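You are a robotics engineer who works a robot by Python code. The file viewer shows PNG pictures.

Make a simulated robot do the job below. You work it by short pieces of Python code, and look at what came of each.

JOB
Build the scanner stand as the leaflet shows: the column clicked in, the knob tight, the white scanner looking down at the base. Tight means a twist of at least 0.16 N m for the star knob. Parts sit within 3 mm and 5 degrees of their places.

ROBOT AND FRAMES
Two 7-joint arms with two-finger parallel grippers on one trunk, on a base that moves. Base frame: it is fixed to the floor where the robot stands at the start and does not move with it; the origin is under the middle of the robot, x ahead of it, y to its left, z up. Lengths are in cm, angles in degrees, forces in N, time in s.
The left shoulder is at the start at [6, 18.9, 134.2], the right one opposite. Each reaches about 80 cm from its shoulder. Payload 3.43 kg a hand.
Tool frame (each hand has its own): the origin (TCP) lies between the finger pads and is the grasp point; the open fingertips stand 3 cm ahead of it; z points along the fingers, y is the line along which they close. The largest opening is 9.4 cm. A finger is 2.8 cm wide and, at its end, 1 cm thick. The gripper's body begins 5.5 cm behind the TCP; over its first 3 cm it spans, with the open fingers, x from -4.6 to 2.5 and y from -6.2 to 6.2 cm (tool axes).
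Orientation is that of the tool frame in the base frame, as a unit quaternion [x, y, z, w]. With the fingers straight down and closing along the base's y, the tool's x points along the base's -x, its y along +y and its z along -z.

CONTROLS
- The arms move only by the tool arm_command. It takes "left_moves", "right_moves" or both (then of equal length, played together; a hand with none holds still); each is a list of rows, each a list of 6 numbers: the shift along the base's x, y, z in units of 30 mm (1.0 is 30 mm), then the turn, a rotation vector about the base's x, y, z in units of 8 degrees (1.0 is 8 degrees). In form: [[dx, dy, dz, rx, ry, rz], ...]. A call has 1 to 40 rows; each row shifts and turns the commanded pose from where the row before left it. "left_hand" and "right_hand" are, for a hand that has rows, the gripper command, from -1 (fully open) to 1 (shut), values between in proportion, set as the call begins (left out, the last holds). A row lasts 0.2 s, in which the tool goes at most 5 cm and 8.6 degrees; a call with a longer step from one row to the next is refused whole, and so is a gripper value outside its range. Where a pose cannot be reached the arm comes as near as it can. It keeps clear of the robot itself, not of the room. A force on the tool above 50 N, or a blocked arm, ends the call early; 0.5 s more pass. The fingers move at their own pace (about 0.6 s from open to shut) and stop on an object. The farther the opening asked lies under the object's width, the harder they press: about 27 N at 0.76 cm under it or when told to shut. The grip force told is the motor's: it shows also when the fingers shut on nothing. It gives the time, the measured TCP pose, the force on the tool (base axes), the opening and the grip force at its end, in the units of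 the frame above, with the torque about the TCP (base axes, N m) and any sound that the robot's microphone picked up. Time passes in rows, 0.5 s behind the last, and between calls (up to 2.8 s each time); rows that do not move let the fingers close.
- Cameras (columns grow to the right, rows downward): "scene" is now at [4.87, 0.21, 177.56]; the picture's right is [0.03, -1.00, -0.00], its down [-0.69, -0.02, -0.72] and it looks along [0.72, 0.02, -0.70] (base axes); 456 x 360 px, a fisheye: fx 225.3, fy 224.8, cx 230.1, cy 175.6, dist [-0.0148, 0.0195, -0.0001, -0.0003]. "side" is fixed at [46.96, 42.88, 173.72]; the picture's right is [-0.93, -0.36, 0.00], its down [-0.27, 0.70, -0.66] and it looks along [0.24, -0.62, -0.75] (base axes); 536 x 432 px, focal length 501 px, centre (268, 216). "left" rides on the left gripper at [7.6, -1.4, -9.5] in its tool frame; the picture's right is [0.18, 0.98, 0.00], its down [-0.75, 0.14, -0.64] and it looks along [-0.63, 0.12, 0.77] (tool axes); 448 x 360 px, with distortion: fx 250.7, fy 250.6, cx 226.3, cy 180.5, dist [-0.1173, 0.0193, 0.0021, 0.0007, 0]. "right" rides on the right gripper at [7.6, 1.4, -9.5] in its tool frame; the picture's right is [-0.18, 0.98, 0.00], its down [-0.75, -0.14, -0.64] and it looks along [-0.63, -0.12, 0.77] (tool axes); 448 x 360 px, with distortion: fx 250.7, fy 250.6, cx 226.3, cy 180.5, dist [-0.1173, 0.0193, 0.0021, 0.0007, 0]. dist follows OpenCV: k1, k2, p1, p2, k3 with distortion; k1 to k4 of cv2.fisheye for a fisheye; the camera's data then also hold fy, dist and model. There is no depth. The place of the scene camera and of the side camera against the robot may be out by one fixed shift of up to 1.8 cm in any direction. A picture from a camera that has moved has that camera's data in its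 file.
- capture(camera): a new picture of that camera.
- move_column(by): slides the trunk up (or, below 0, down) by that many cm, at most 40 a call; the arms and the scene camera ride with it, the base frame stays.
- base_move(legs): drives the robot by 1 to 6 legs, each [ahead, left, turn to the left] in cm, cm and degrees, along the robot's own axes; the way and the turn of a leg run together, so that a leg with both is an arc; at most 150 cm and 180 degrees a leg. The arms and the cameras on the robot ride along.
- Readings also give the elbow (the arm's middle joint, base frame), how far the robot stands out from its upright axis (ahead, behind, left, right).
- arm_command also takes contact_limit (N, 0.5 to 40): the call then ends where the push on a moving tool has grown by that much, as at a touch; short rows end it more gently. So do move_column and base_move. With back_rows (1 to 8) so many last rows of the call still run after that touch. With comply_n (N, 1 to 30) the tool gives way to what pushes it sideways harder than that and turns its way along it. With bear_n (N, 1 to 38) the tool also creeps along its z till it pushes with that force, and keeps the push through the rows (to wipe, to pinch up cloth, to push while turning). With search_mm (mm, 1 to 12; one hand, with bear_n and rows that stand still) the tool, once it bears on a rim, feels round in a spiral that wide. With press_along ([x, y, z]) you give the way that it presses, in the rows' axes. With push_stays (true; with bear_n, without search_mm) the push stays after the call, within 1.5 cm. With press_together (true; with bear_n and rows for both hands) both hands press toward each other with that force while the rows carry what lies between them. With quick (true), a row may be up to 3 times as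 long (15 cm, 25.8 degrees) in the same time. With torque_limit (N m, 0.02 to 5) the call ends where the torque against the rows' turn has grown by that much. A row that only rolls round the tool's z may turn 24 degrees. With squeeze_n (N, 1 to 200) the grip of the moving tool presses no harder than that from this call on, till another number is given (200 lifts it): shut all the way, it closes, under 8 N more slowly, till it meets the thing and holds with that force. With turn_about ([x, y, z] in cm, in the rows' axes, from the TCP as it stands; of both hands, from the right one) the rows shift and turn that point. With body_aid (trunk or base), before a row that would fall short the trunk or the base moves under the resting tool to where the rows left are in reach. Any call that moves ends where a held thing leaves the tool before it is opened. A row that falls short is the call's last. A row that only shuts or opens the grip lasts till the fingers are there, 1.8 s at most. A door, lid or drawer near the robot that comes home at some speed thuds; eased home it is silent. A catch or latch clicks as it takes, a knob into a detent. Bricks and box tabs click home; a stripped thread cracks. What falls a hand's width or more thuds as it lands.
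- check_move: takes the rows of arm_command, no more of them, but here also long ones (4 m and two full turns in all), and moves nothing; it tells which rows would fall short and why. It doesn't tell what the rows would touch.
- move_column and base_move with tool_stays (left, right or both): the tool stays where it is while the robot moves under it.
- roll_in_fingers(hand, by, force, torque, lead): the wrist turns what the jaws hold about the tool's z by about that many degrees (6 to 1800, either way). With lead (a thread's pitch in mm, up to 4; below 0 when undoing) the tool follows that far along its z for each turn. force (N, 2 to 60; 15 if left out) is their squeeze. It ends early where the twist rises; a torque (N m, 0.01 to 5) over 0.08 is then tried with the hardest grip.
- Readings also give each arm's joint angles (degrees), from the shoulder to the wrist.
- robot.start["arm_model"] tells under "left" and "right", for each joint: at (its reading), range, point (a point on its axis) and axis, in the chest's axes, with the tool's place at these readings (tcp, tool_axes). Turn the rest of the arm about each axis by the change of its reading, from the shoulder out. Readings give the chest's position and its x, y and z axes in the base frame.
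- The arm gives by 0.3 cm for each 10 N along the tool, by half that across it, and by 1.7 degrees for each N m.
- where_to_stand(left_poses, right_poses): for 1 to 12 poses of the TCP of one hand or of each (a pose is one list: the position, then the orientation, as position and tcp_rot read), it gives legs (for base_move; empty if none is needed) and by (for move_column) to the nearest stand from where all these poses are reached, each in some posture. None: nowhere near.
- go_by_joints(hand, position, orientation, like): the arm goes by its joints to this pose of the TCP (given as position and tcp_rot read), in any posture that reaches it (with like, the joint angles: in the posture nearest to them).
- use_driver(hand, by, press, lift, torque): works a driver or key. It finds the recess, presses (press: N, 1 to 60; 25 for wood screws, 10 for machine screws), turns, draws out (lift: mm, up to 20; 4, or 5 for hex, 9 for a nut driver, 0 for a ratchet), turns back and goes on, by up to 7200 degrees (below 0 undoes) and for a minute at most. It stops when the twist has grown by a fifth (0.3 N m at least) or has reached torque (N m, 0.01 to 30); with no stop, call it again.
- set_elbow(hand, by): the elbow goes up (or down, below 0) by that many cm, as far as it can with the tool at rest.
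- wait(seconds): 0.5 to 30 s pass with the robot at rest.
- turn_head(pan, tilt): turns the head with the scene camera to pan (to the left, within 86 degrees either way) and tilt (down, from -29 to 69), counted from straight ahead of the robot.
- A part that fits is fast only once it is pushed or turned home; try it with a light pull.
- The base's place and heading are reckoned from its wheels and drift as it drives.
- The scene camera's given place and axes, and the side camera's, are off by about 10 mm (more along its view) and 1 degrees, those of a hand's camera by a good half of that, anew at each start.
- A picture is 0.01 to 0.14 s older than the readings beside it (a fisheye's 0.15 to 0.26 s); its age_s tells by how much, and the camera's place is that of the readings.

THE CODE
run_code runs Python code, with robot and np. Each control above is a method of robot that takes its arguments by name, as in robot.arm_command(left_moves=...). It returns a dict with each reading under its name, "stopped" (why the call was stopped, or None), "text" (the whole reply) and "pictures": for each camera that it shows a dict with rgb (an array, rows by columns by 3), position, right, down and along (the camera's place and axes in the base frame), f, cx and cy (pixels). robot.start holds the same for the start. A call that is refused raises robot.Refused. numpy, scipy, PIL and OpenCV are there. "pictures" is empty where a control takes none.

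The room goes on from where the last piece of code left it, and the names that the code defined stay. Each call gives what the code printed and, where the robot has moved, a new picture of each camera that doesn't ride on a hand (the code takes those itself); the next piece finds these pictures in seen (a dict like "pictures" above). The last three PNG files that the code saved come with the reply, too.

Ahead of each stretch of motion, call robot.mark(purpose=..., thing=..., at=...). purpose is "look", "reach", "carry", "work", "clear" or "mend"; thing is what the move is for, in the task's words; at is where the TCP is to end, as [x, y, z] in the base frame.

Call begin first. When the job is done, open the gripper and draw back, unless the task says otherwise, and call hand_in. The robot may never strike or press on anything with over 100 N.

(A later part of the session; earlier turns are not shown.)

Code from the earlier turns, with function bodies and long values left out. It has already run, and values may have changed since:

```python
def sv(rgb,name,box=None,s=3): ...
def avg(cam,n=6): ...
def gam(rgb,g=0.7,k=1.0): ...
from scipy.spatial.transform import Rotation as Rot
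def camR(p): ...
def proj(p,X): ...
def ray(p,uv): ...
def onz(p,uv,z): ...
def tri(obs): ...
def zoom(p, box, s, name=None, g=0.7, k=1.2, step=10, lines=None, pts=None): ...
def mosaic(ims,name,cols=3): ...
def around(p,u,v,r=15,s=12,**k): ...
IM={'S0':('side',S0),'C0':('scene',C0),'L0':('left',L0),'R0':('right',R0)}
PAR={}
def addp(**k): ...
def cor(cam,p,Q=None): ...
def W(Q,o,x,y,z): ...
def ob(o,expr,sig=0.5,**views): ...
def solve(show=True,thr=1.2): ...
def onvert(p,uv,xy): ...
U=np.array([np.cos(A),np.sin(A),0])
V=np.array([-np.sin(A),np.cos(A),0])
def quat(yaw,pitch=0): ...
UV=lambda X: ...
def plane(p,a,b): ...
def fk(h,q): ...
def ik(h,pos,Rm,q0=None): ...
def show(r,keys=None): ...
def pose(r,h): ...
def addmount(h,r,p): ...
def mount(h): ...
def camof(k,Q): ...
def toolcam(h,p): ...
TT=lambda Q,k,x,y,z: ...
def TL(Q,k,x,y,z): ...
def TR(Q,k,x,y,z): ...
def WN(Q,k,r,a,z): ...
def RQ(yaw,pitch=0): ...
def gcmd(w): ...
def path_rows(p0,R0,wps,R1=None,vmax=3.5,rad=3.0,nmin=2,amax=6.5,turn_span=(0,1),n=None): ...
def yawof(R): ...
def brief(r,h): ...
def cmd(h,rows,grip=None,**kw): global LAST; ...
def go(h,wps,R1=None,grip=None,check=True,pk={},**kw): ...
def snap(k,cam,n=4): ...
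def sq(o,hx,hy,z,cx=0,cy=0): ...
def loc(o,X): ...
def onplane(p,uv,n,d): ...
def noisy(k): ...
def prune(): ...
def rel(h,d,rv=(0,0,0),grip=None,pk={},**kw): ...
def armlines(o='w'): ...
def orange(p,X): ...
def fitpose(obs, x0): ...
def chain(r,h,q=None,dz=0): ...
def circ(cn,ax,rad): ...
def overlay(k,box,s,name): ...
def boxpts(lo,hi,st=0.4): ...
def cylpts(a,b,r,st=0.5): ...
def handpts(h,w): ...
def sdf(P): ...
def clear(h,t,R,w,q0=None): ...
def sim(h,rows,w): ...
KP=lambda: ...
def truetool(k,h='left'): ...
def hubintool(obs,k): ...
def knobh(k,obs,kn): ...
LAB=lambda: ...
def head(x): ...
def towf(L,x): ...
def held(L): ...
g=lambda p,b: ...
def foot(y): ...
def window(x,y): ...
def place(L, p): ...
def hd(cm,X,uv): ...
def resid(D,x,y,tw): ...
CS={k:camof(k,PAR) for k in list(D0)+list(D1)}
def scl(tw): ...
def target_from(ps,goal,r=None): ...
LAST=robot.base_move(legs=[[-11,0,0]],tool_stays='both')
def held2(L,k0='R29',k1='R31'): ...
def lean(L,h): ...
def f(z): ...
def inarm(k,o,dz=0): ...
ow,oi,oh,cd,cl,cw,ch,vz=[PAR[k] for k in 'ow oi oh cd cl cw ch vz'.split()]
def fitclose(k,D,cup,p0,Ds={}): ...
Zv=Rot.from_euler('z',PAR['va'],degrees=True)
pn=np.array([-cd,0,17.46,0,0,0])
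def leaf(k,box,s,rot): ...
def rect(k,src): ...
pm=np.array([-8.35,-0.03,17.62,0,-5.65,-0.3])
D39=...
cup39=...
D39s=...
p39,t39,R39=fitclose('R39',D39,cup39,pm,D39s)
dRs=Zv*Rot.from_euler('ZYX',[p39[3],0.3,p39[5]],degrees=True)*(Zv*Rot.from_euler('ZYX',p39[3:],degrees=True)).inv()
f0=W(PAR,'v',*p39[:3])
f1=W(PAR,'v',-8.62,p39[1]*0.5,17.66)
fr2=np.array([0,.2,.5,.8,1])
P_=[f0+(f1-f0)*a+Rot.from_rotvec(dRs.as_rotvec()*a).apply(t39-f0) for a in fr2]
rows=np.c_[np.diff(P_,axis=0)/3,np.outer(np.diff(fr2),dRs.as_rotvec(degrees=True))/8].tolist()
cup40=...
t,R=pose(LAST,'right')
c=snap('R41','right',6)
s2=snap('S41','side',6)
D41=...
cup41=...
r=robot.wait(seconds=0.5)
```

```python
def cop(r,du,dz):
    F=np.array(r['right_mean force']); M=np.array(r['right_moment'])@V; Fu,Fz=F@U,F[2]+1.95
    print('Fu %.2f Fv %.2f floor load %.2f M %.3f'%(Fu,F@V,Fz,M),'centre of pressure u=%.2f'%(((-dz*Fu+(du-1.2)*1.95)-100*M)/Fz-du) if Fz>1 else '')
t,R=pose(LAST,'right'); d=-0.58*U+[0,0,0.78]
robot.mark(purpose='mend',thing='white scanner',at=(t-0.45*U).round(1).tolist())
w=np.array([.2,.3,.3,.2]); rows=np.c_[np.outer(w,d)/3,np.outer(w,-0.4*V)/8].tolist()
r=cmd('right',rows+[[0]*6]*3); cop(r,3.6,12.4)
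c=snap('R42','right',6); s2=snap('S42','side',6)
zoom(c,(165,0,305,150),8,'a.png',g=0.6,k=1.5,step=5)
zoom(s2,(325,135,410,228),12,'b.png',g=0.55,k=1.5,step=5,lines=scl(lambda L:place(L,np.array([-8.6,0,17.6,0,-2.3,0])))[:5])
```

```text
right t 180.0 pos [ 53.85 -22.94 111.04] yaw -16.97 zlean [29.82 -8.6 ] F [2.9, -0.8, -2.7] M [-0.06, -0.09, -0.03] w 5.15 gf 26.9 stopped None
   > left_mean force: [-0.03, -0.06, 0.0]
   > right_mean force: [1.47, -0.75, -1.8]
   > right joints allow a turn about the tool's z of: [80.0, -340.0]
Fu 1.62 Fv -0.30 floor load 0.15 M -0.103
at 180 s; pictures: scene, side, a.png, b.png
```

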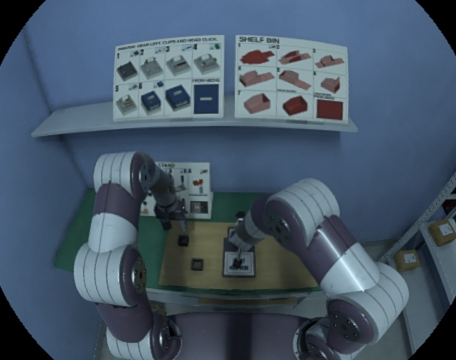

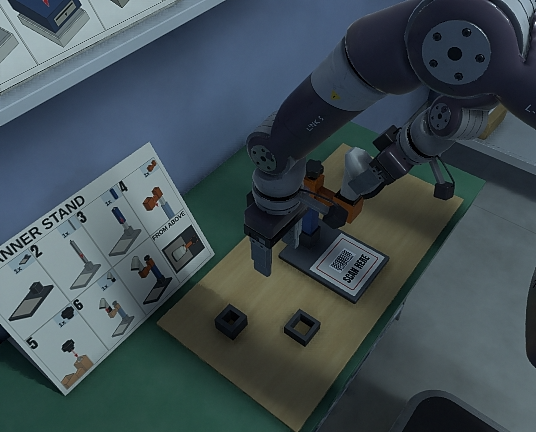

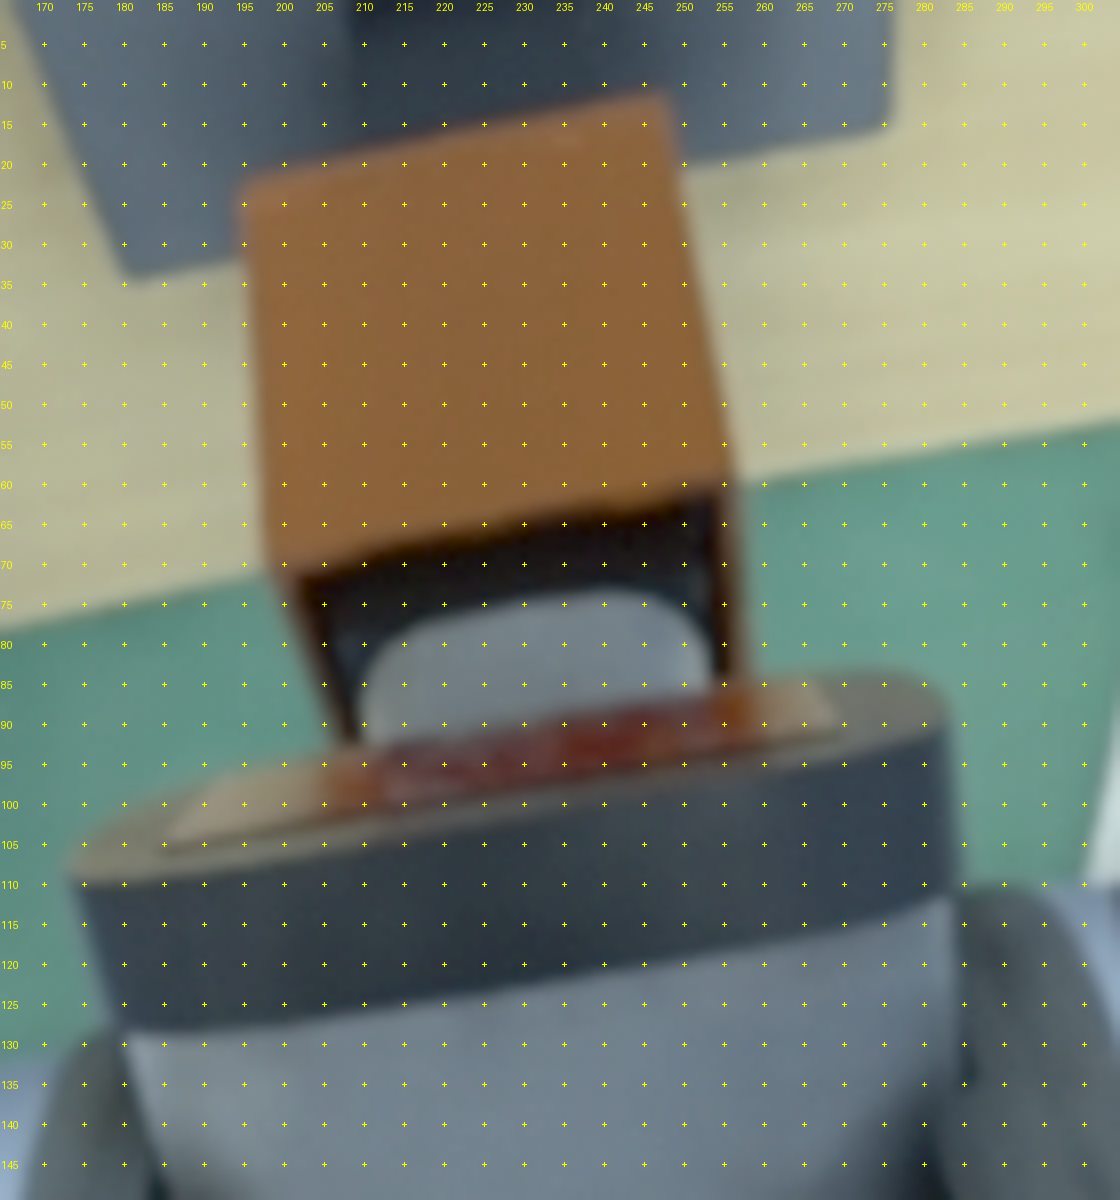

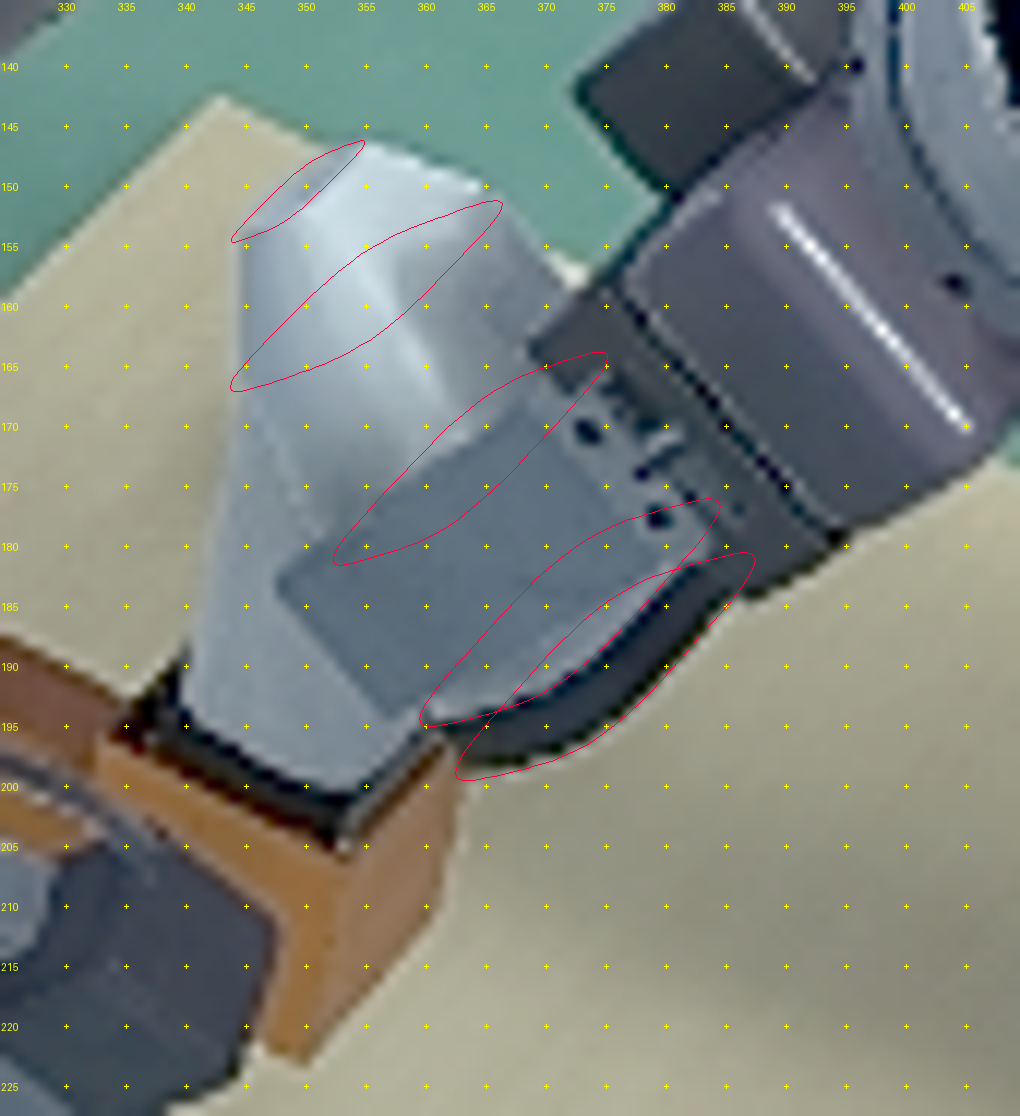

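```python
d=0.05*U+[0,0,-0.33]
r=cmd('right',np.c_[np.outer([.3,.4,.3],d)/3,np.zeros((3,3))].tolist()+[[0]*6]*3); cop(r,3.6,12.4)
r=robot.wait(seconds=0.6); cop(r,3.6,12.4)
c=snap('R43','right',6); s2=snap('S43','side',6)
zoom(c,(165,0,305,150),8,'a.png',g=0.6,k=1.5,step=5)
zoom(s2,(325,135,410,228),12,'b.png',g=0.55,k=1.5,step=5,lines=scl(lambda L:place(L,np.array([-8.6,0,17.46,0,-2.3,0])))[:5])
```

```text
right t 181.3 pos [ 53.98 -22.97 110.74] yaw -16.97 zlean [29.82 -8.6 ] F [2.6, -1.5, -1.4] M [-0.05, -0.11, -0.06] w 5.15 gf 27.3 stopped None
   > left_mean force: [-0.1, -0.01, 0.04]
   > right_mean force: [2.11, -0.92, -1.37]
   > right joints allow a turn about the tool's z of: [80.0, -340.0]
Fu 2.29 Fv -0.28 floor load 0.58 M -0.120 
Fu 1.69 Fv -0.03 floor load 0.70 M -0.091
at 182 s; pictures: scene, side, a.png, b.png
```

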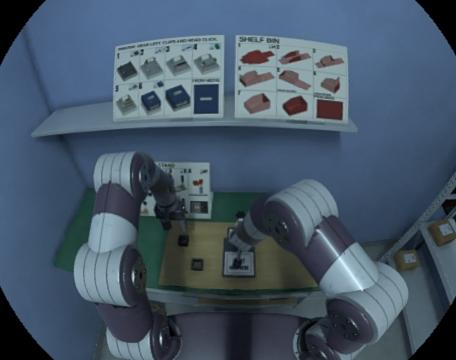

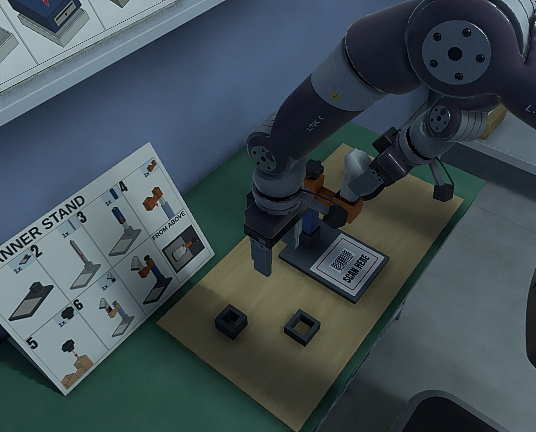

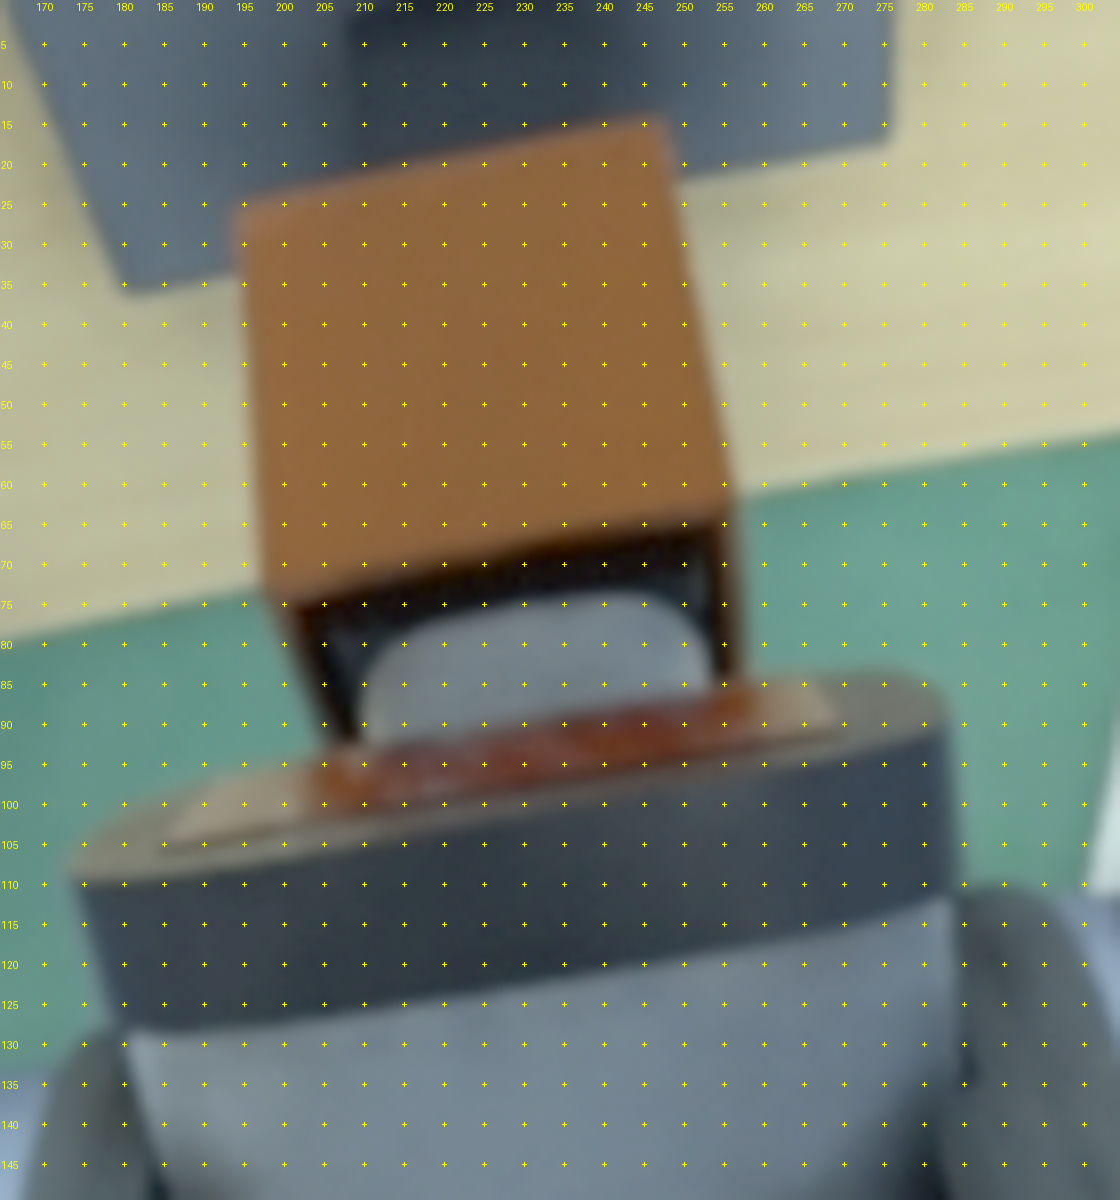

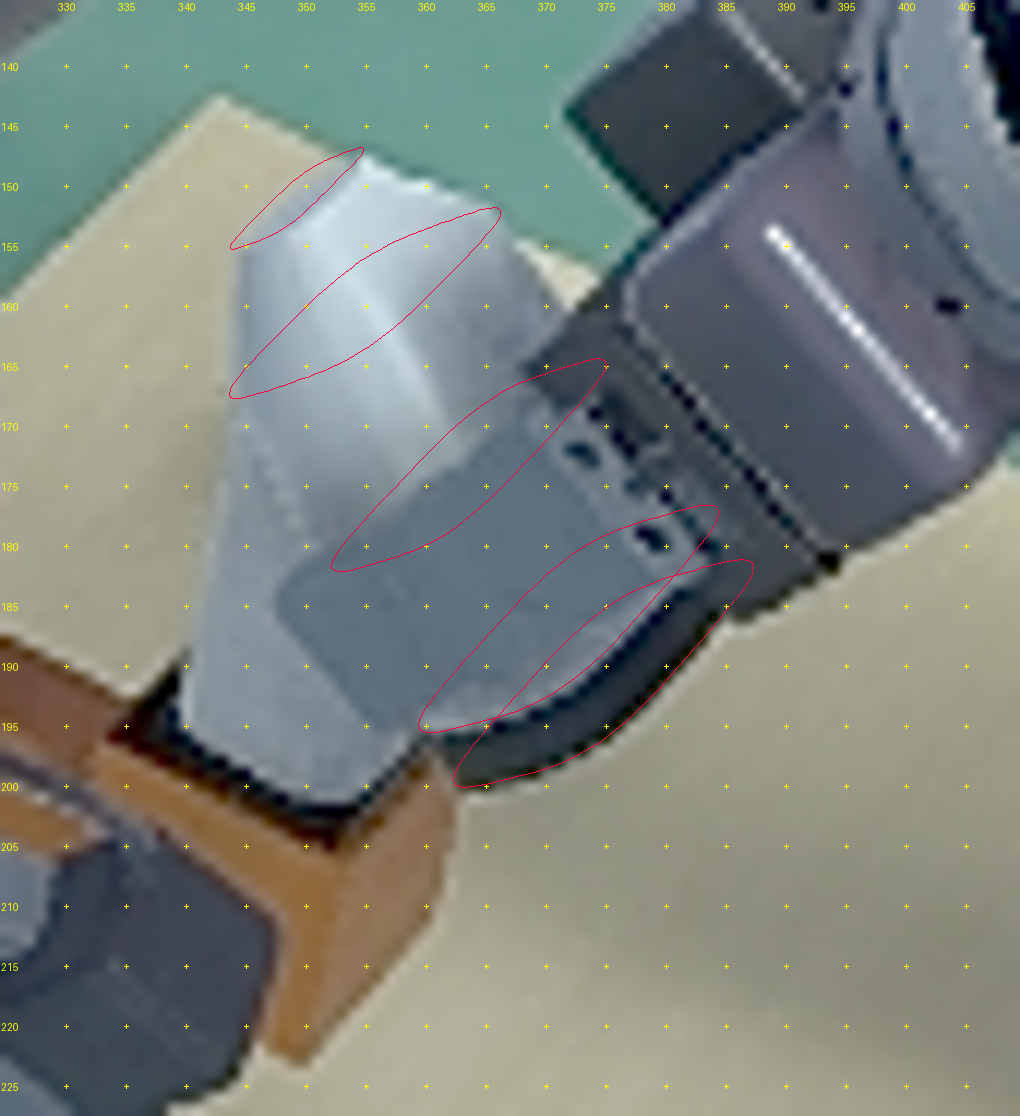

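```python
print(U,V)
print(LAST['text'] if isinstance(LAST,dict) and 'text' in LAST else LAST)
s2=snap('S44','side',6); zoom(s2,(325,135,410,228),12,'b.png',g=0.55,k=1.5,step=5,lines=scl(lambda L:place(L,pn))[:5])
zoom(s2,(250,100,450,300),5,'c.png',g=0.6,k=1.2,step=20)
```

```text
[ 0.958 -0.287  0.   ] [0.287 0.958 0.   ]
time_s: 181.3
left_position: [63.74, -0.72, 112.07]
left_tcp_rot: [0.148, 0.989, 0.002, 0.003]
left_ft_force: [0.5, 0.1, -0.6]
left_mean force: [-0.1, -0.01, 0.04]
left_moment: [-0.01, -0.01, -0.04]
left_grip_width: 6.0
left_gripper_force: 0.2
left_joint angles: [5.6, 27.9, 33.4, 83.7, -0.5, 34.6, -5.2]
left_elbow: [45.32, 2.82, 152.86]
right_position: [53.98, -22.97, 110.74]
right_tcp_rot: [0.143, 0.949, -0.037, 0.28]
right_ft_force: [2.6, -1.5, -1.4]
right_mean force: [2.11, -0.92, -1.37]
right_moment: [-0.05, -0.11, -0.06]
right_grip_width: 5.15
right_gripper_force: 27.3
right_joint angles: [-32.7, 13.8, 54.7, 90.9, -115.4, 18.5, 145.2]
right_elbow: [30.62, -23.33, 152.13]
right joints allow a turn about the tool's z of: [80.0, -340.0]
trunk travel left (down, up): [-91.4, 7.6]
robot x, y, heading: [11.42, -8.87, -16.9]
stands out: [52.2, 24.4, 27.8, 27.9]
chest position: [11.6, -8.89, 134.13]
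chest axes: [[0.9563, -0.2925, -0.0021], [0.2925, 0.9563, -0.0006], [0.0022, 0.0, 1.0]]
head pan, tilt: [1.7, 44.0]
at 182 s; pictures: b.png, c.png
```

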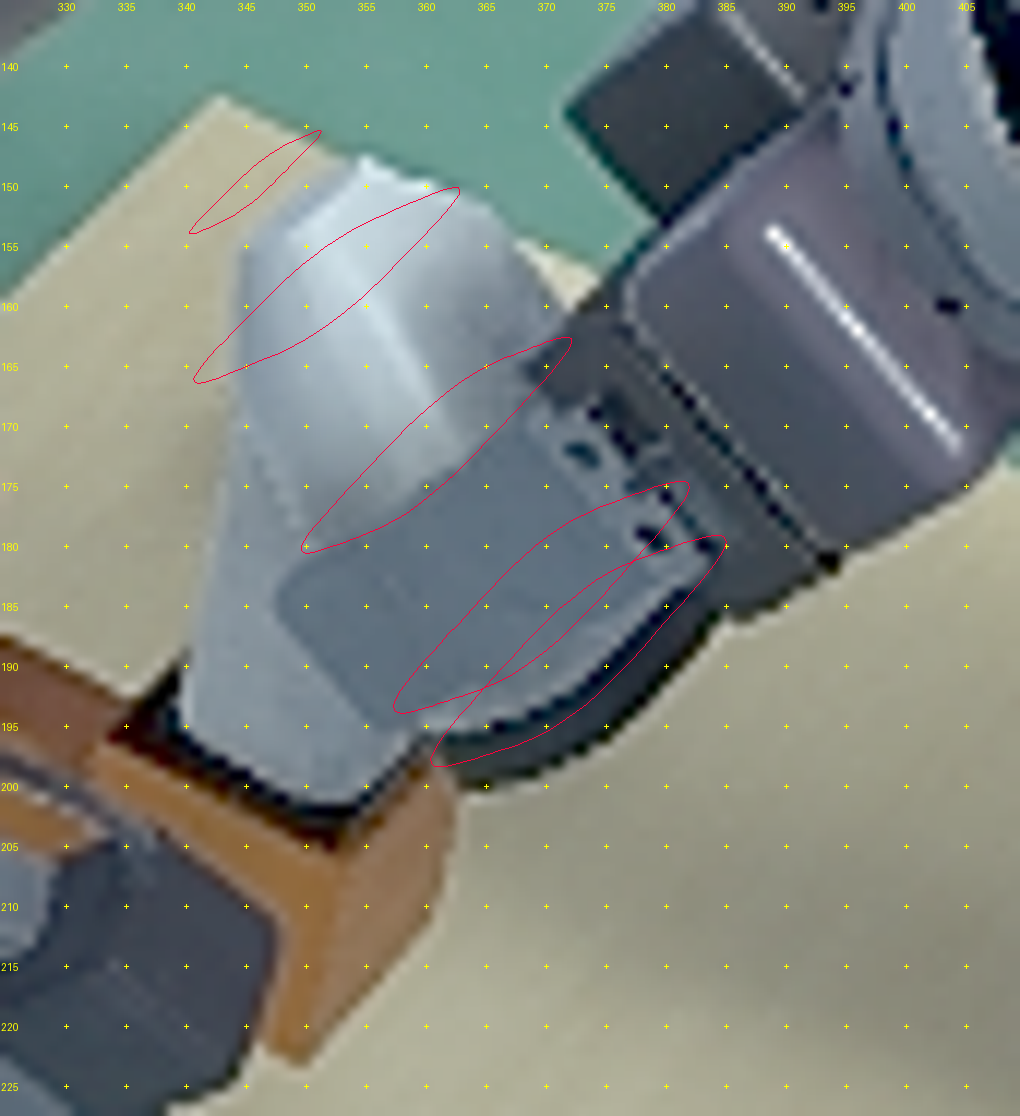

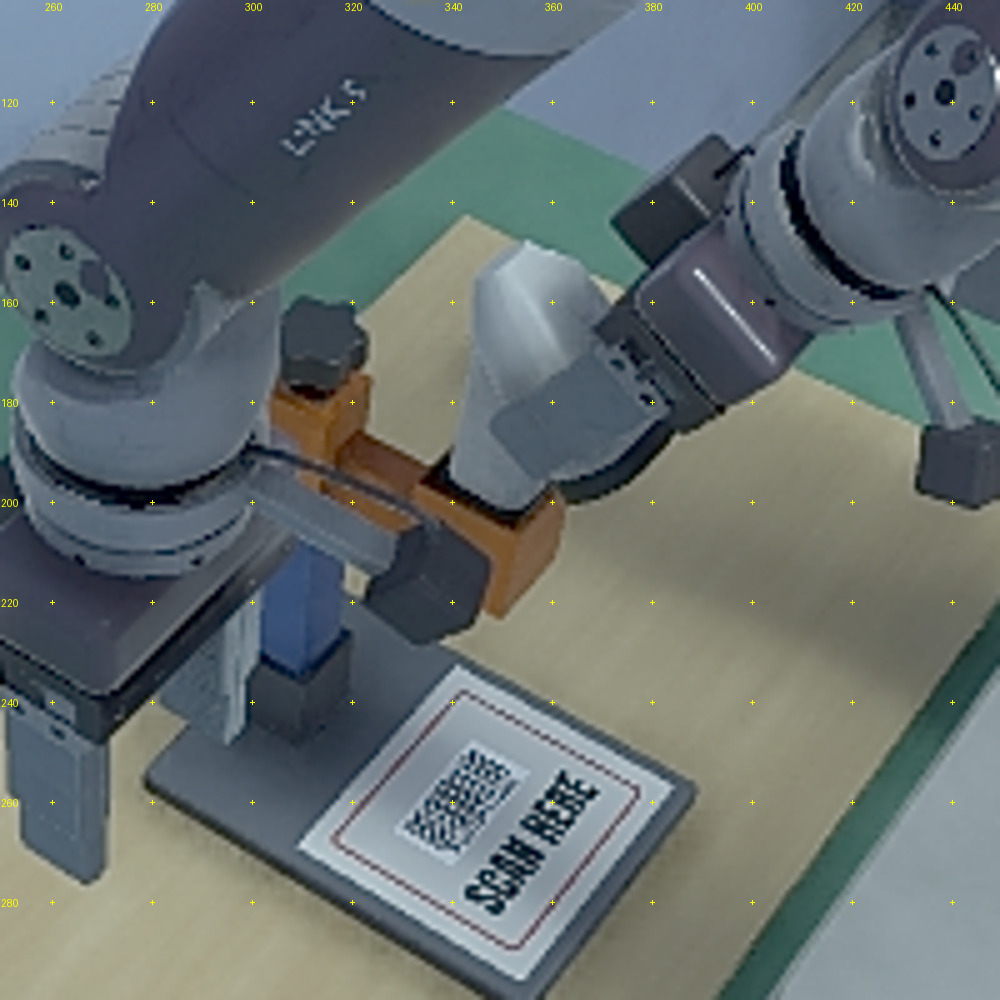

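```python
d=0.08*U+np.array([0,0,-0.12])
r=cmd('right',[list(d/3)+[0,0,0],[0]*6,[0]*6,[0]*6,[0]*6])
cop(r,3.6,12.4)
s2=snap('S45','side',6); zoom(s2,(325,135,410,228),12,'b.png',g=0.55,k=1.5,step=5,lines=scl(lambda L:place(L,pn))[:5])
```

```text
right t 183.0 pos [ 53.99 -22.99 110.7 ] yaw -16.87 zlean [29.65 -8.55] F [0.3, 0.8, 1.7] M [0.01, -0.02, 0.0] w 5.15 gf 26.6 stopped None
   > left_mean force: [0.27, -0.26, -0.2]
   > right_mean force: [-0.08, -0.05, 1.08]
   > right joints allow a turn about the tool's z of: [80.0, -340.0]
Fu -0.06 Fv -0.07 floor load 3.03 M -0.016 centre of pressure u=-1.26
at 183 s; pictures: scene, side, b.png
```

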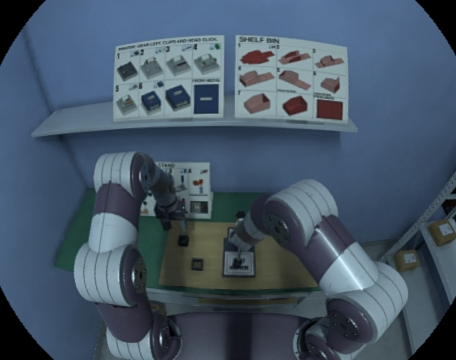

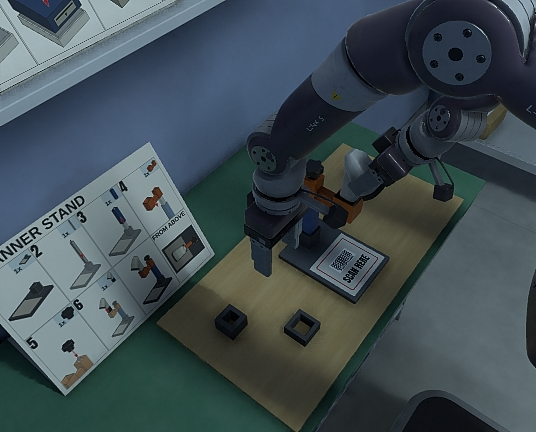

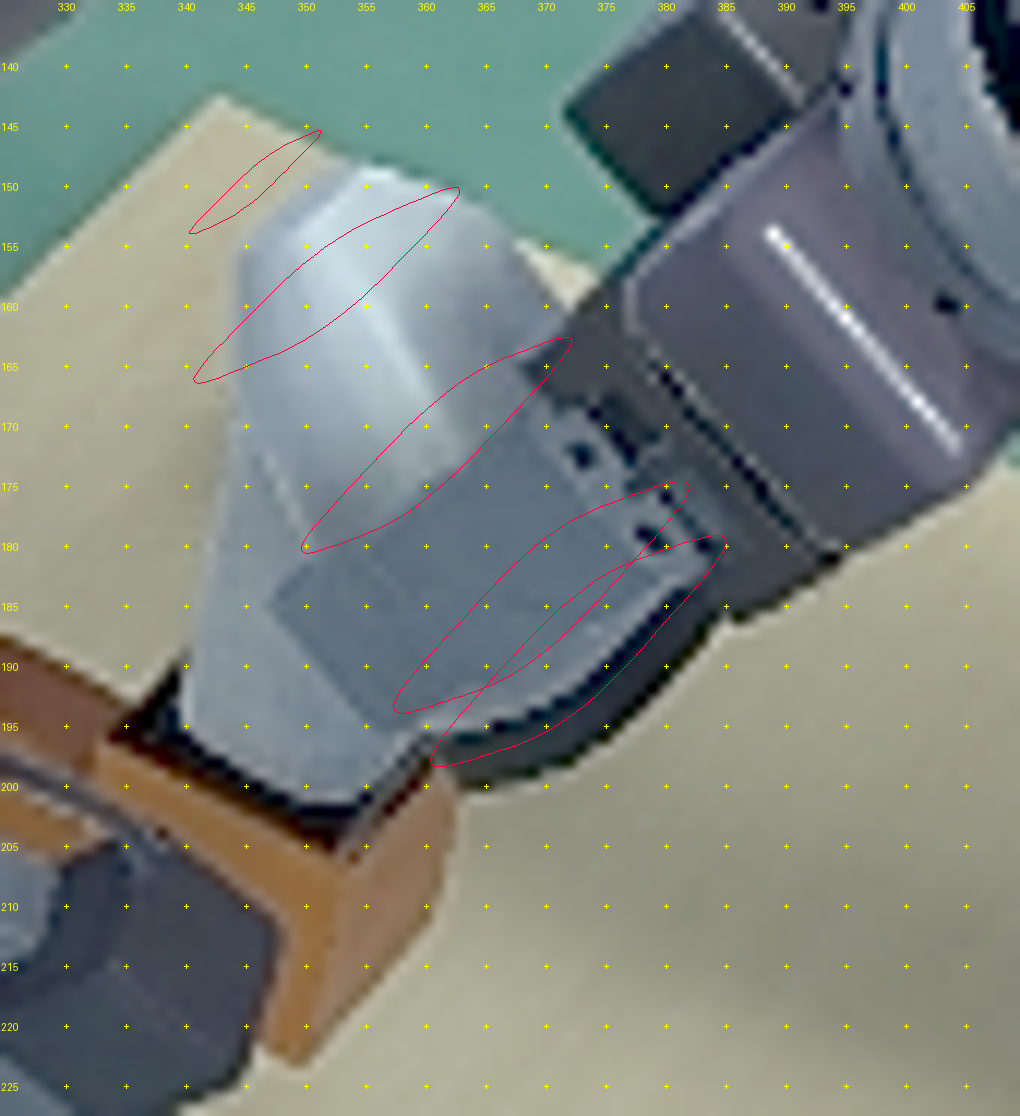

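```python
t,R=pose(LAST,'right')
end=t-11*R[:,2]-4.5*V
robot.mark(purpose='clear',thing='white scanner',at=[float(x) for x in end.round(1)])
r=cmd('right',[[0]*6,[0]*6,[0]*6],gcmd(7.5))
s2=snap('S46','side',6); zoom(s2,(325,135,410,228),12,'b.png',g=0.55,k=1.5,step=5,lines=scl(lambda L:place(L,pn))[:5])
```

```text
right t 184.0 pos [ 54.   -22.94 110.61] yaw -17.01 zlean [29.62 -8.69] F [0.5, 0.5, -0.4] M [0.0, -0.01, 0.0] w 7.54 gf 0.0 stopped None
   > left_mean force: [0.14, -0.2, -0.28]
   > right_mean force: [-0.12, 0.11, 0.22]
   > right joints allow a turn about the tool's z of: [80.0, -340.0]
at 184 s; pictures: scene, side, b.png
```

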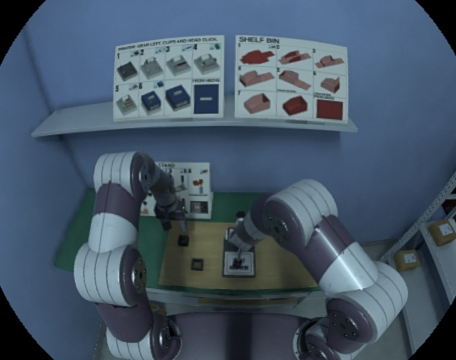

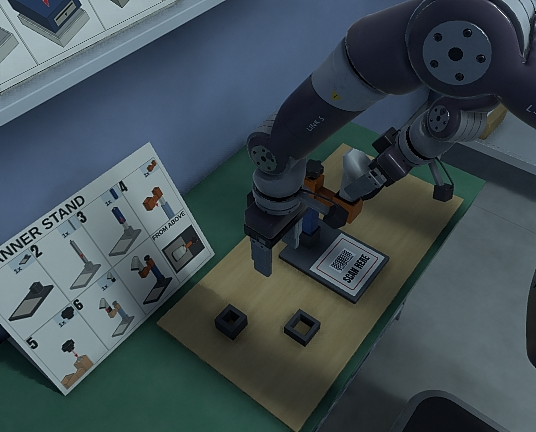

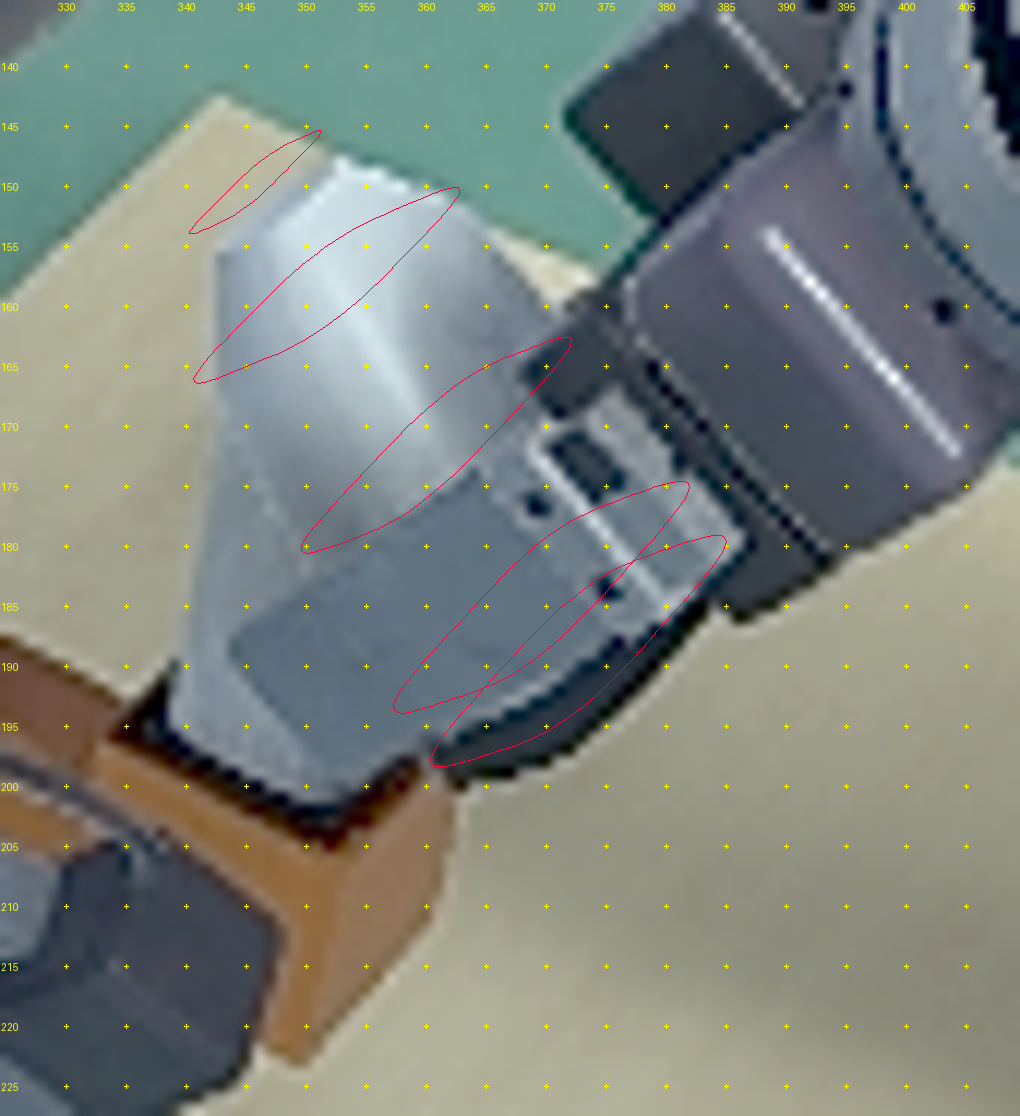

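```python
s2=snap('S47','side',6); zoom(s2,(325,135,410,228),12,'b.png',g=0.55,k=1.5,step=5,lines=scl(lambda L:place(L,pn))[:5])
c=snap('R47','right',4); zoom(c,(0,0,448,360),2,'a.png',g=0.7,k=1.1,step=50)
t,R=pose(LAST,'right')
wps=[-7.5*R[:,2], -12*R[:,2]-4.5*V]
rows=path_rows([0,0,0],Rot.identity(),wps,None,vmax=2.2,rad=2.0)
print(len(rows), t+wps[-1])
print(robot.check_move(right_moves=rows)['text'])
```

```text
9 [ 46.508 -25.431 120.72 ]
every row is in reach
at 184 s; pictures: scene, side, b.png, a.png
```

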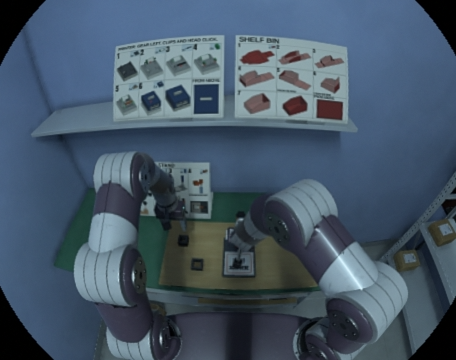

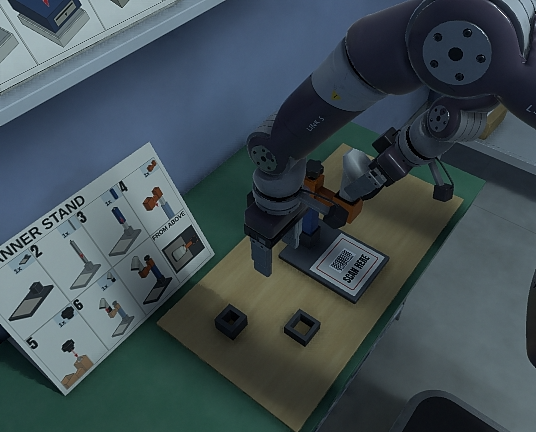

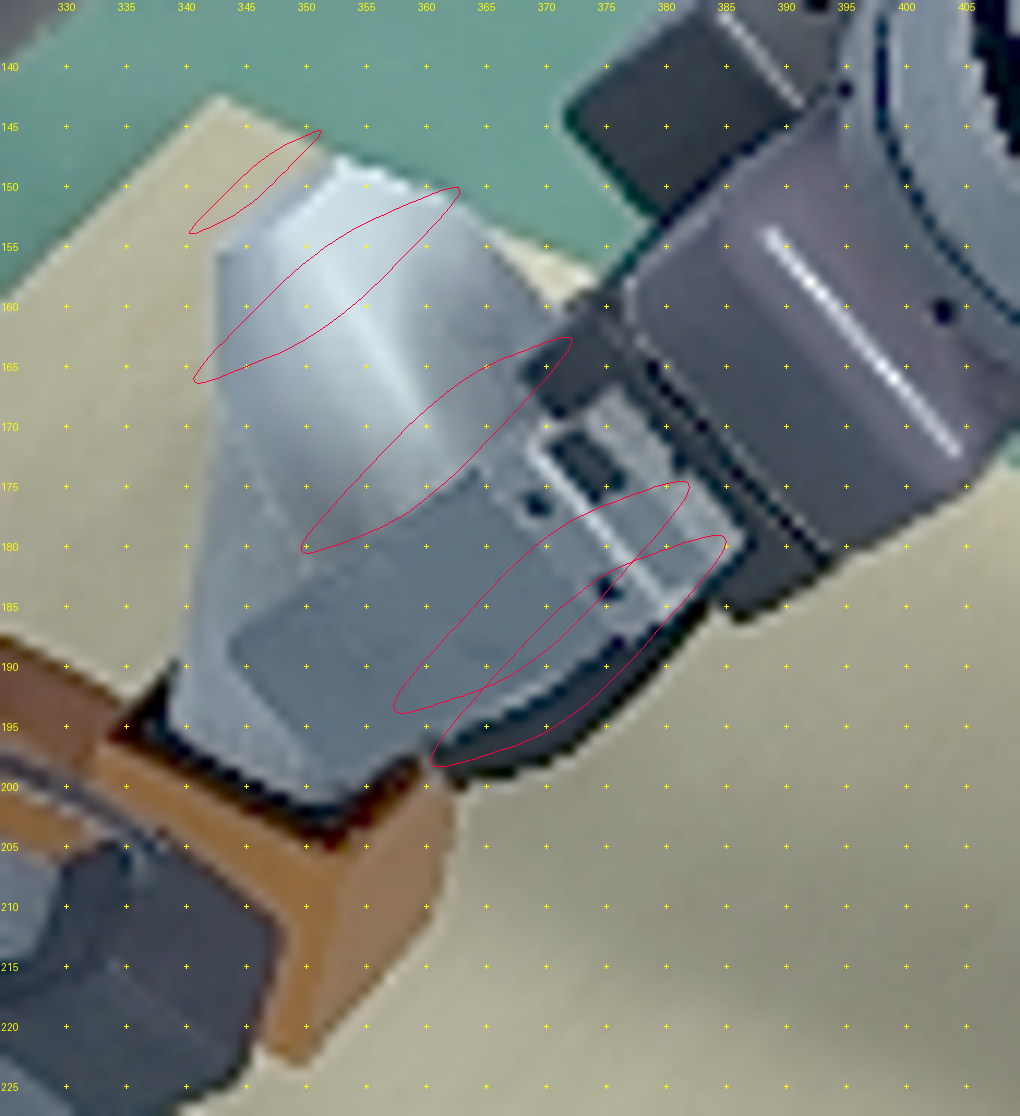

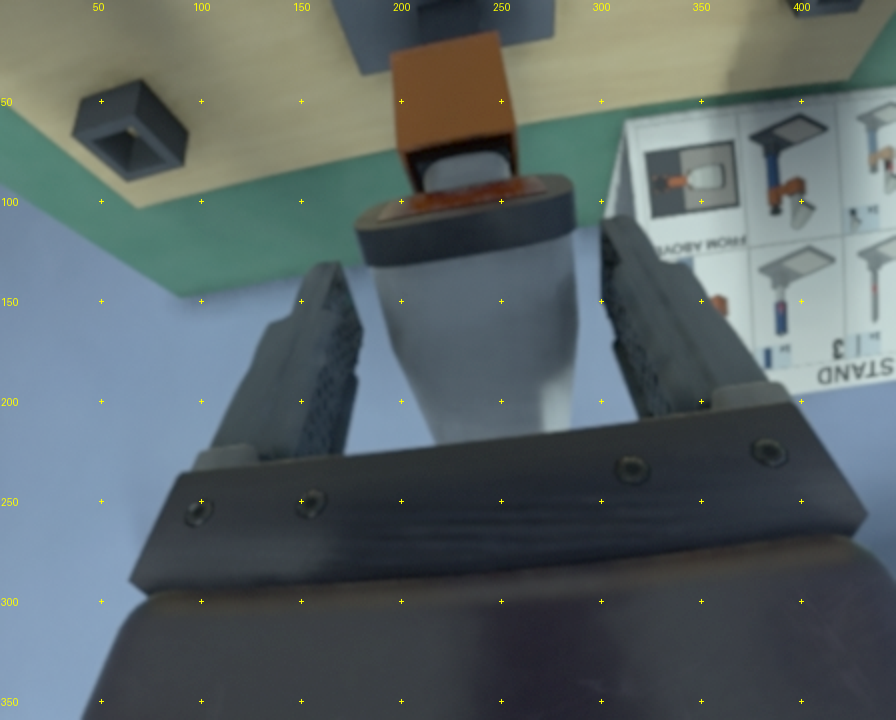

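```python
robot.mark(purpose='clear',thing='white scanner',at=[float(x) for x in (t+wps[-1]).round(1)])
r=cmd('right',rows,gcmd(8.6))
s2=snap('S48','side',6); zoom(s2,(325,135,410,228),12,'b.png',g=0.55,k=1.5,step=5,lines=scl(lambda L:place(L,pn))[:5])
c=snap('R48','right',4); zoom(c,(0,0,448,360),2,'a.png',g=0.7,k=1.1,step=50)
zoom(s2,(250,100,450,320),5,'c.png',g=0.6,k=1.2,step=20)
```

```text
right t 186.2 pos [ 46.48 -25.46 120.77] yaw -16.84 zlean [29.67 -8.44] F [0.1, -0.6, 0.8] M [0.0, 0.04, 0.0] w 8.61 gf 0.0 stopped None
   > right joints allow a turn about the tool's z of: [60.0, -320.0]
at 186 s; pictures: scene, side, b.png, a.png, c.png
```

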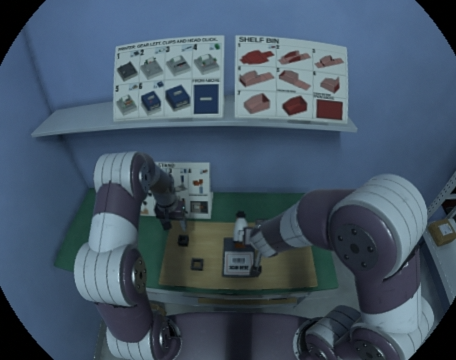

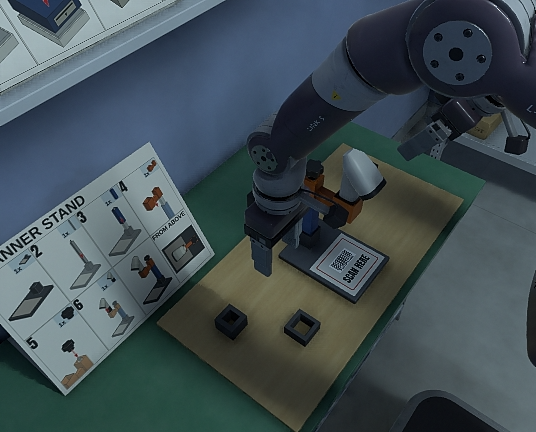

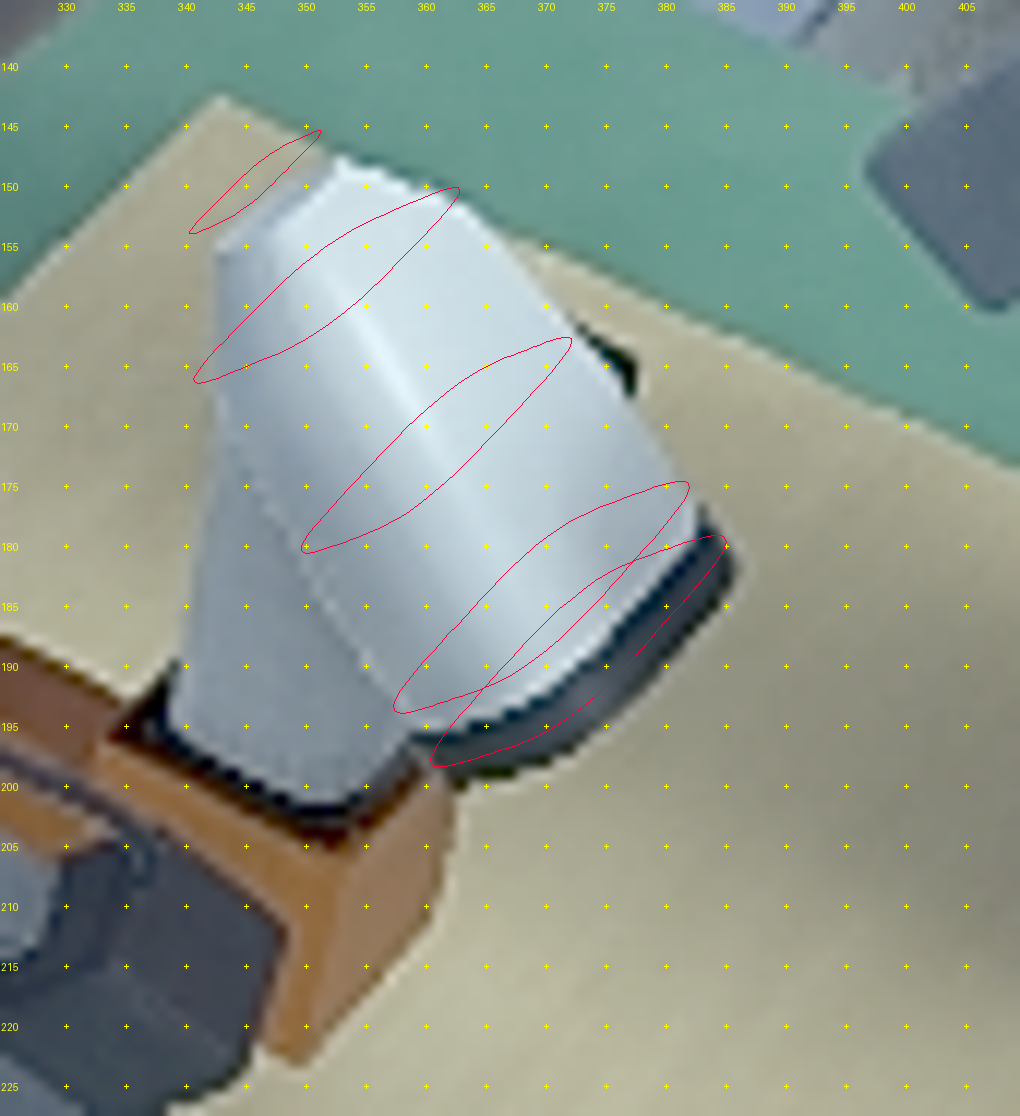

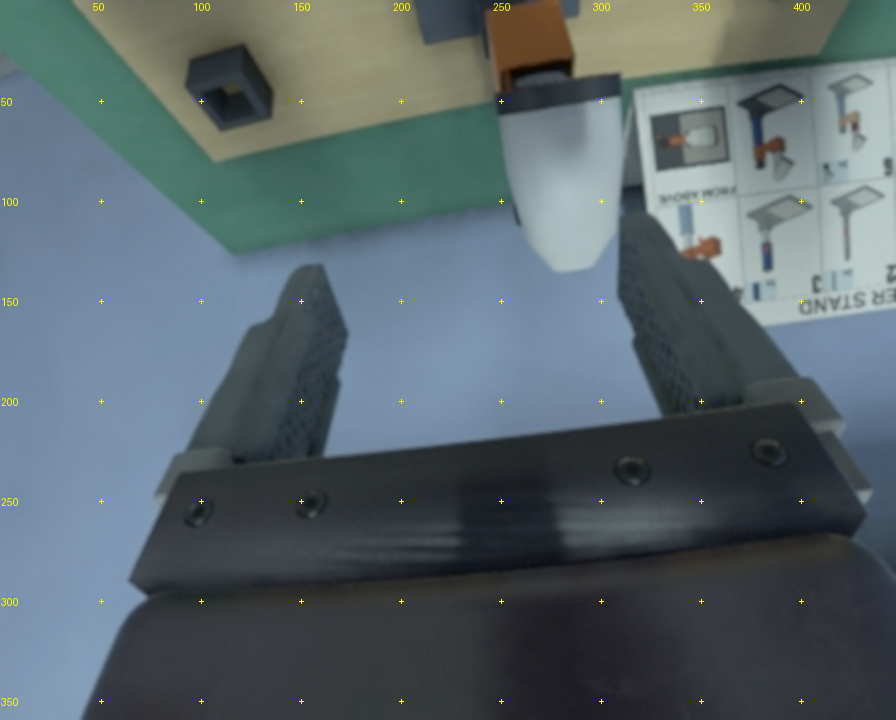

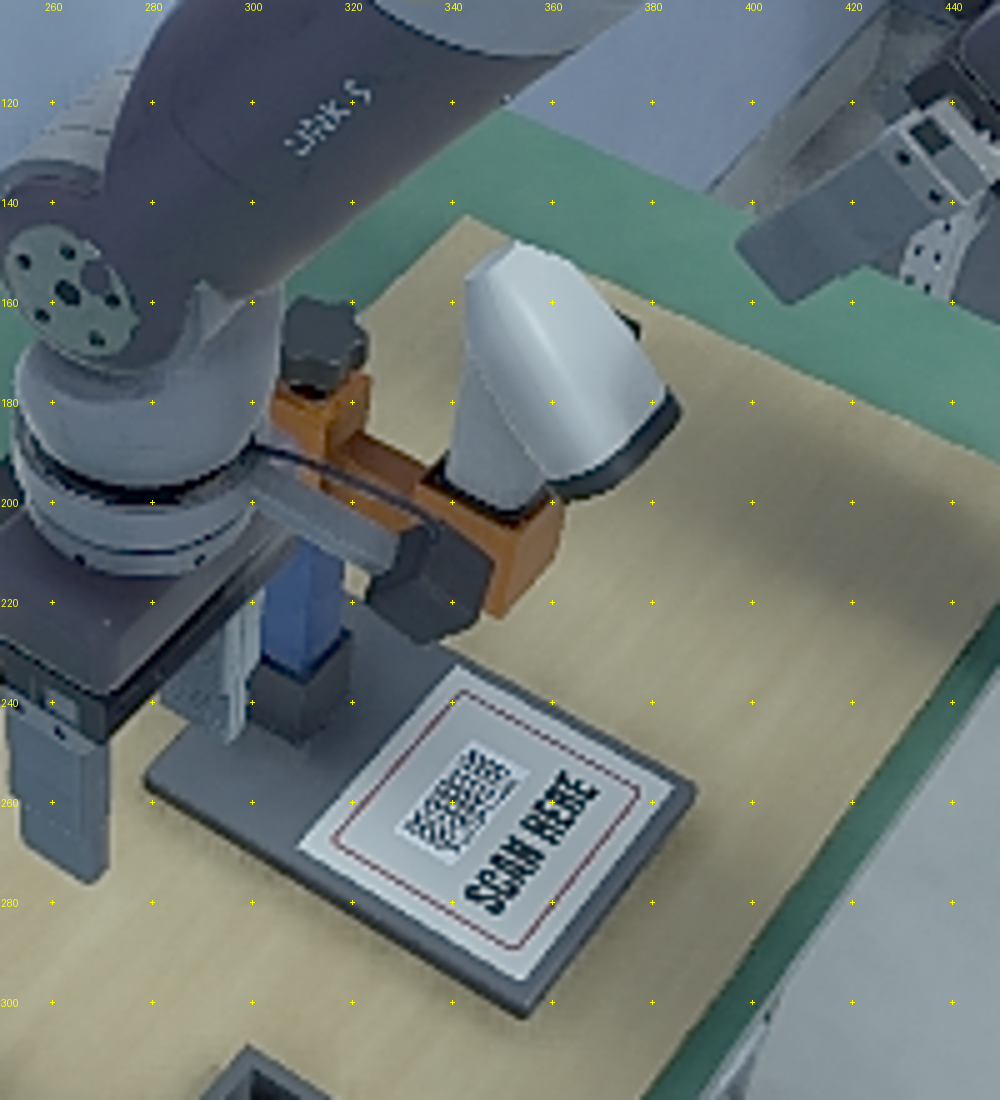

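```python
r=robot.wait(seconds=4); LAST=r
s3=snap('S49','side',8)
import cv2
def patch(k): 
    a=np.array(IM[k][1]['rgb'],np.float32).mean(2); return a[140:204,338:392]
print('shift px',cv2.phaseCorrelate(patch('S48').astype(np.float64),patch('S49').astype(np.float64)), 'max diff',np.abs(patch('S48')-patch('S49')).max())
print('pn',pn)
zoom(s3,(325,135,410,228),12,'b.png',g=0.55,k=1.5,step=5,lines=scl(lambda L:place(L,pn))[:5])
c=snap('L49','left',4); zoom(c,(0,0,448,360),2,'a.png',g=0.7,k=1.1,step=50)
print([l for l in r['text'].split('\n') if 'sound' in l.lower() or 'heard' in l.lower()])
```

```text
shift px ((-0.008966289601847421, 0.0022990074992748077), 0.9951160727444472) max diff 4.0
pn [-8.482  0.    17.46   0.     0.     0.   ]
[]
at 190 s; pictures: scene, side, b.png, a.png
```

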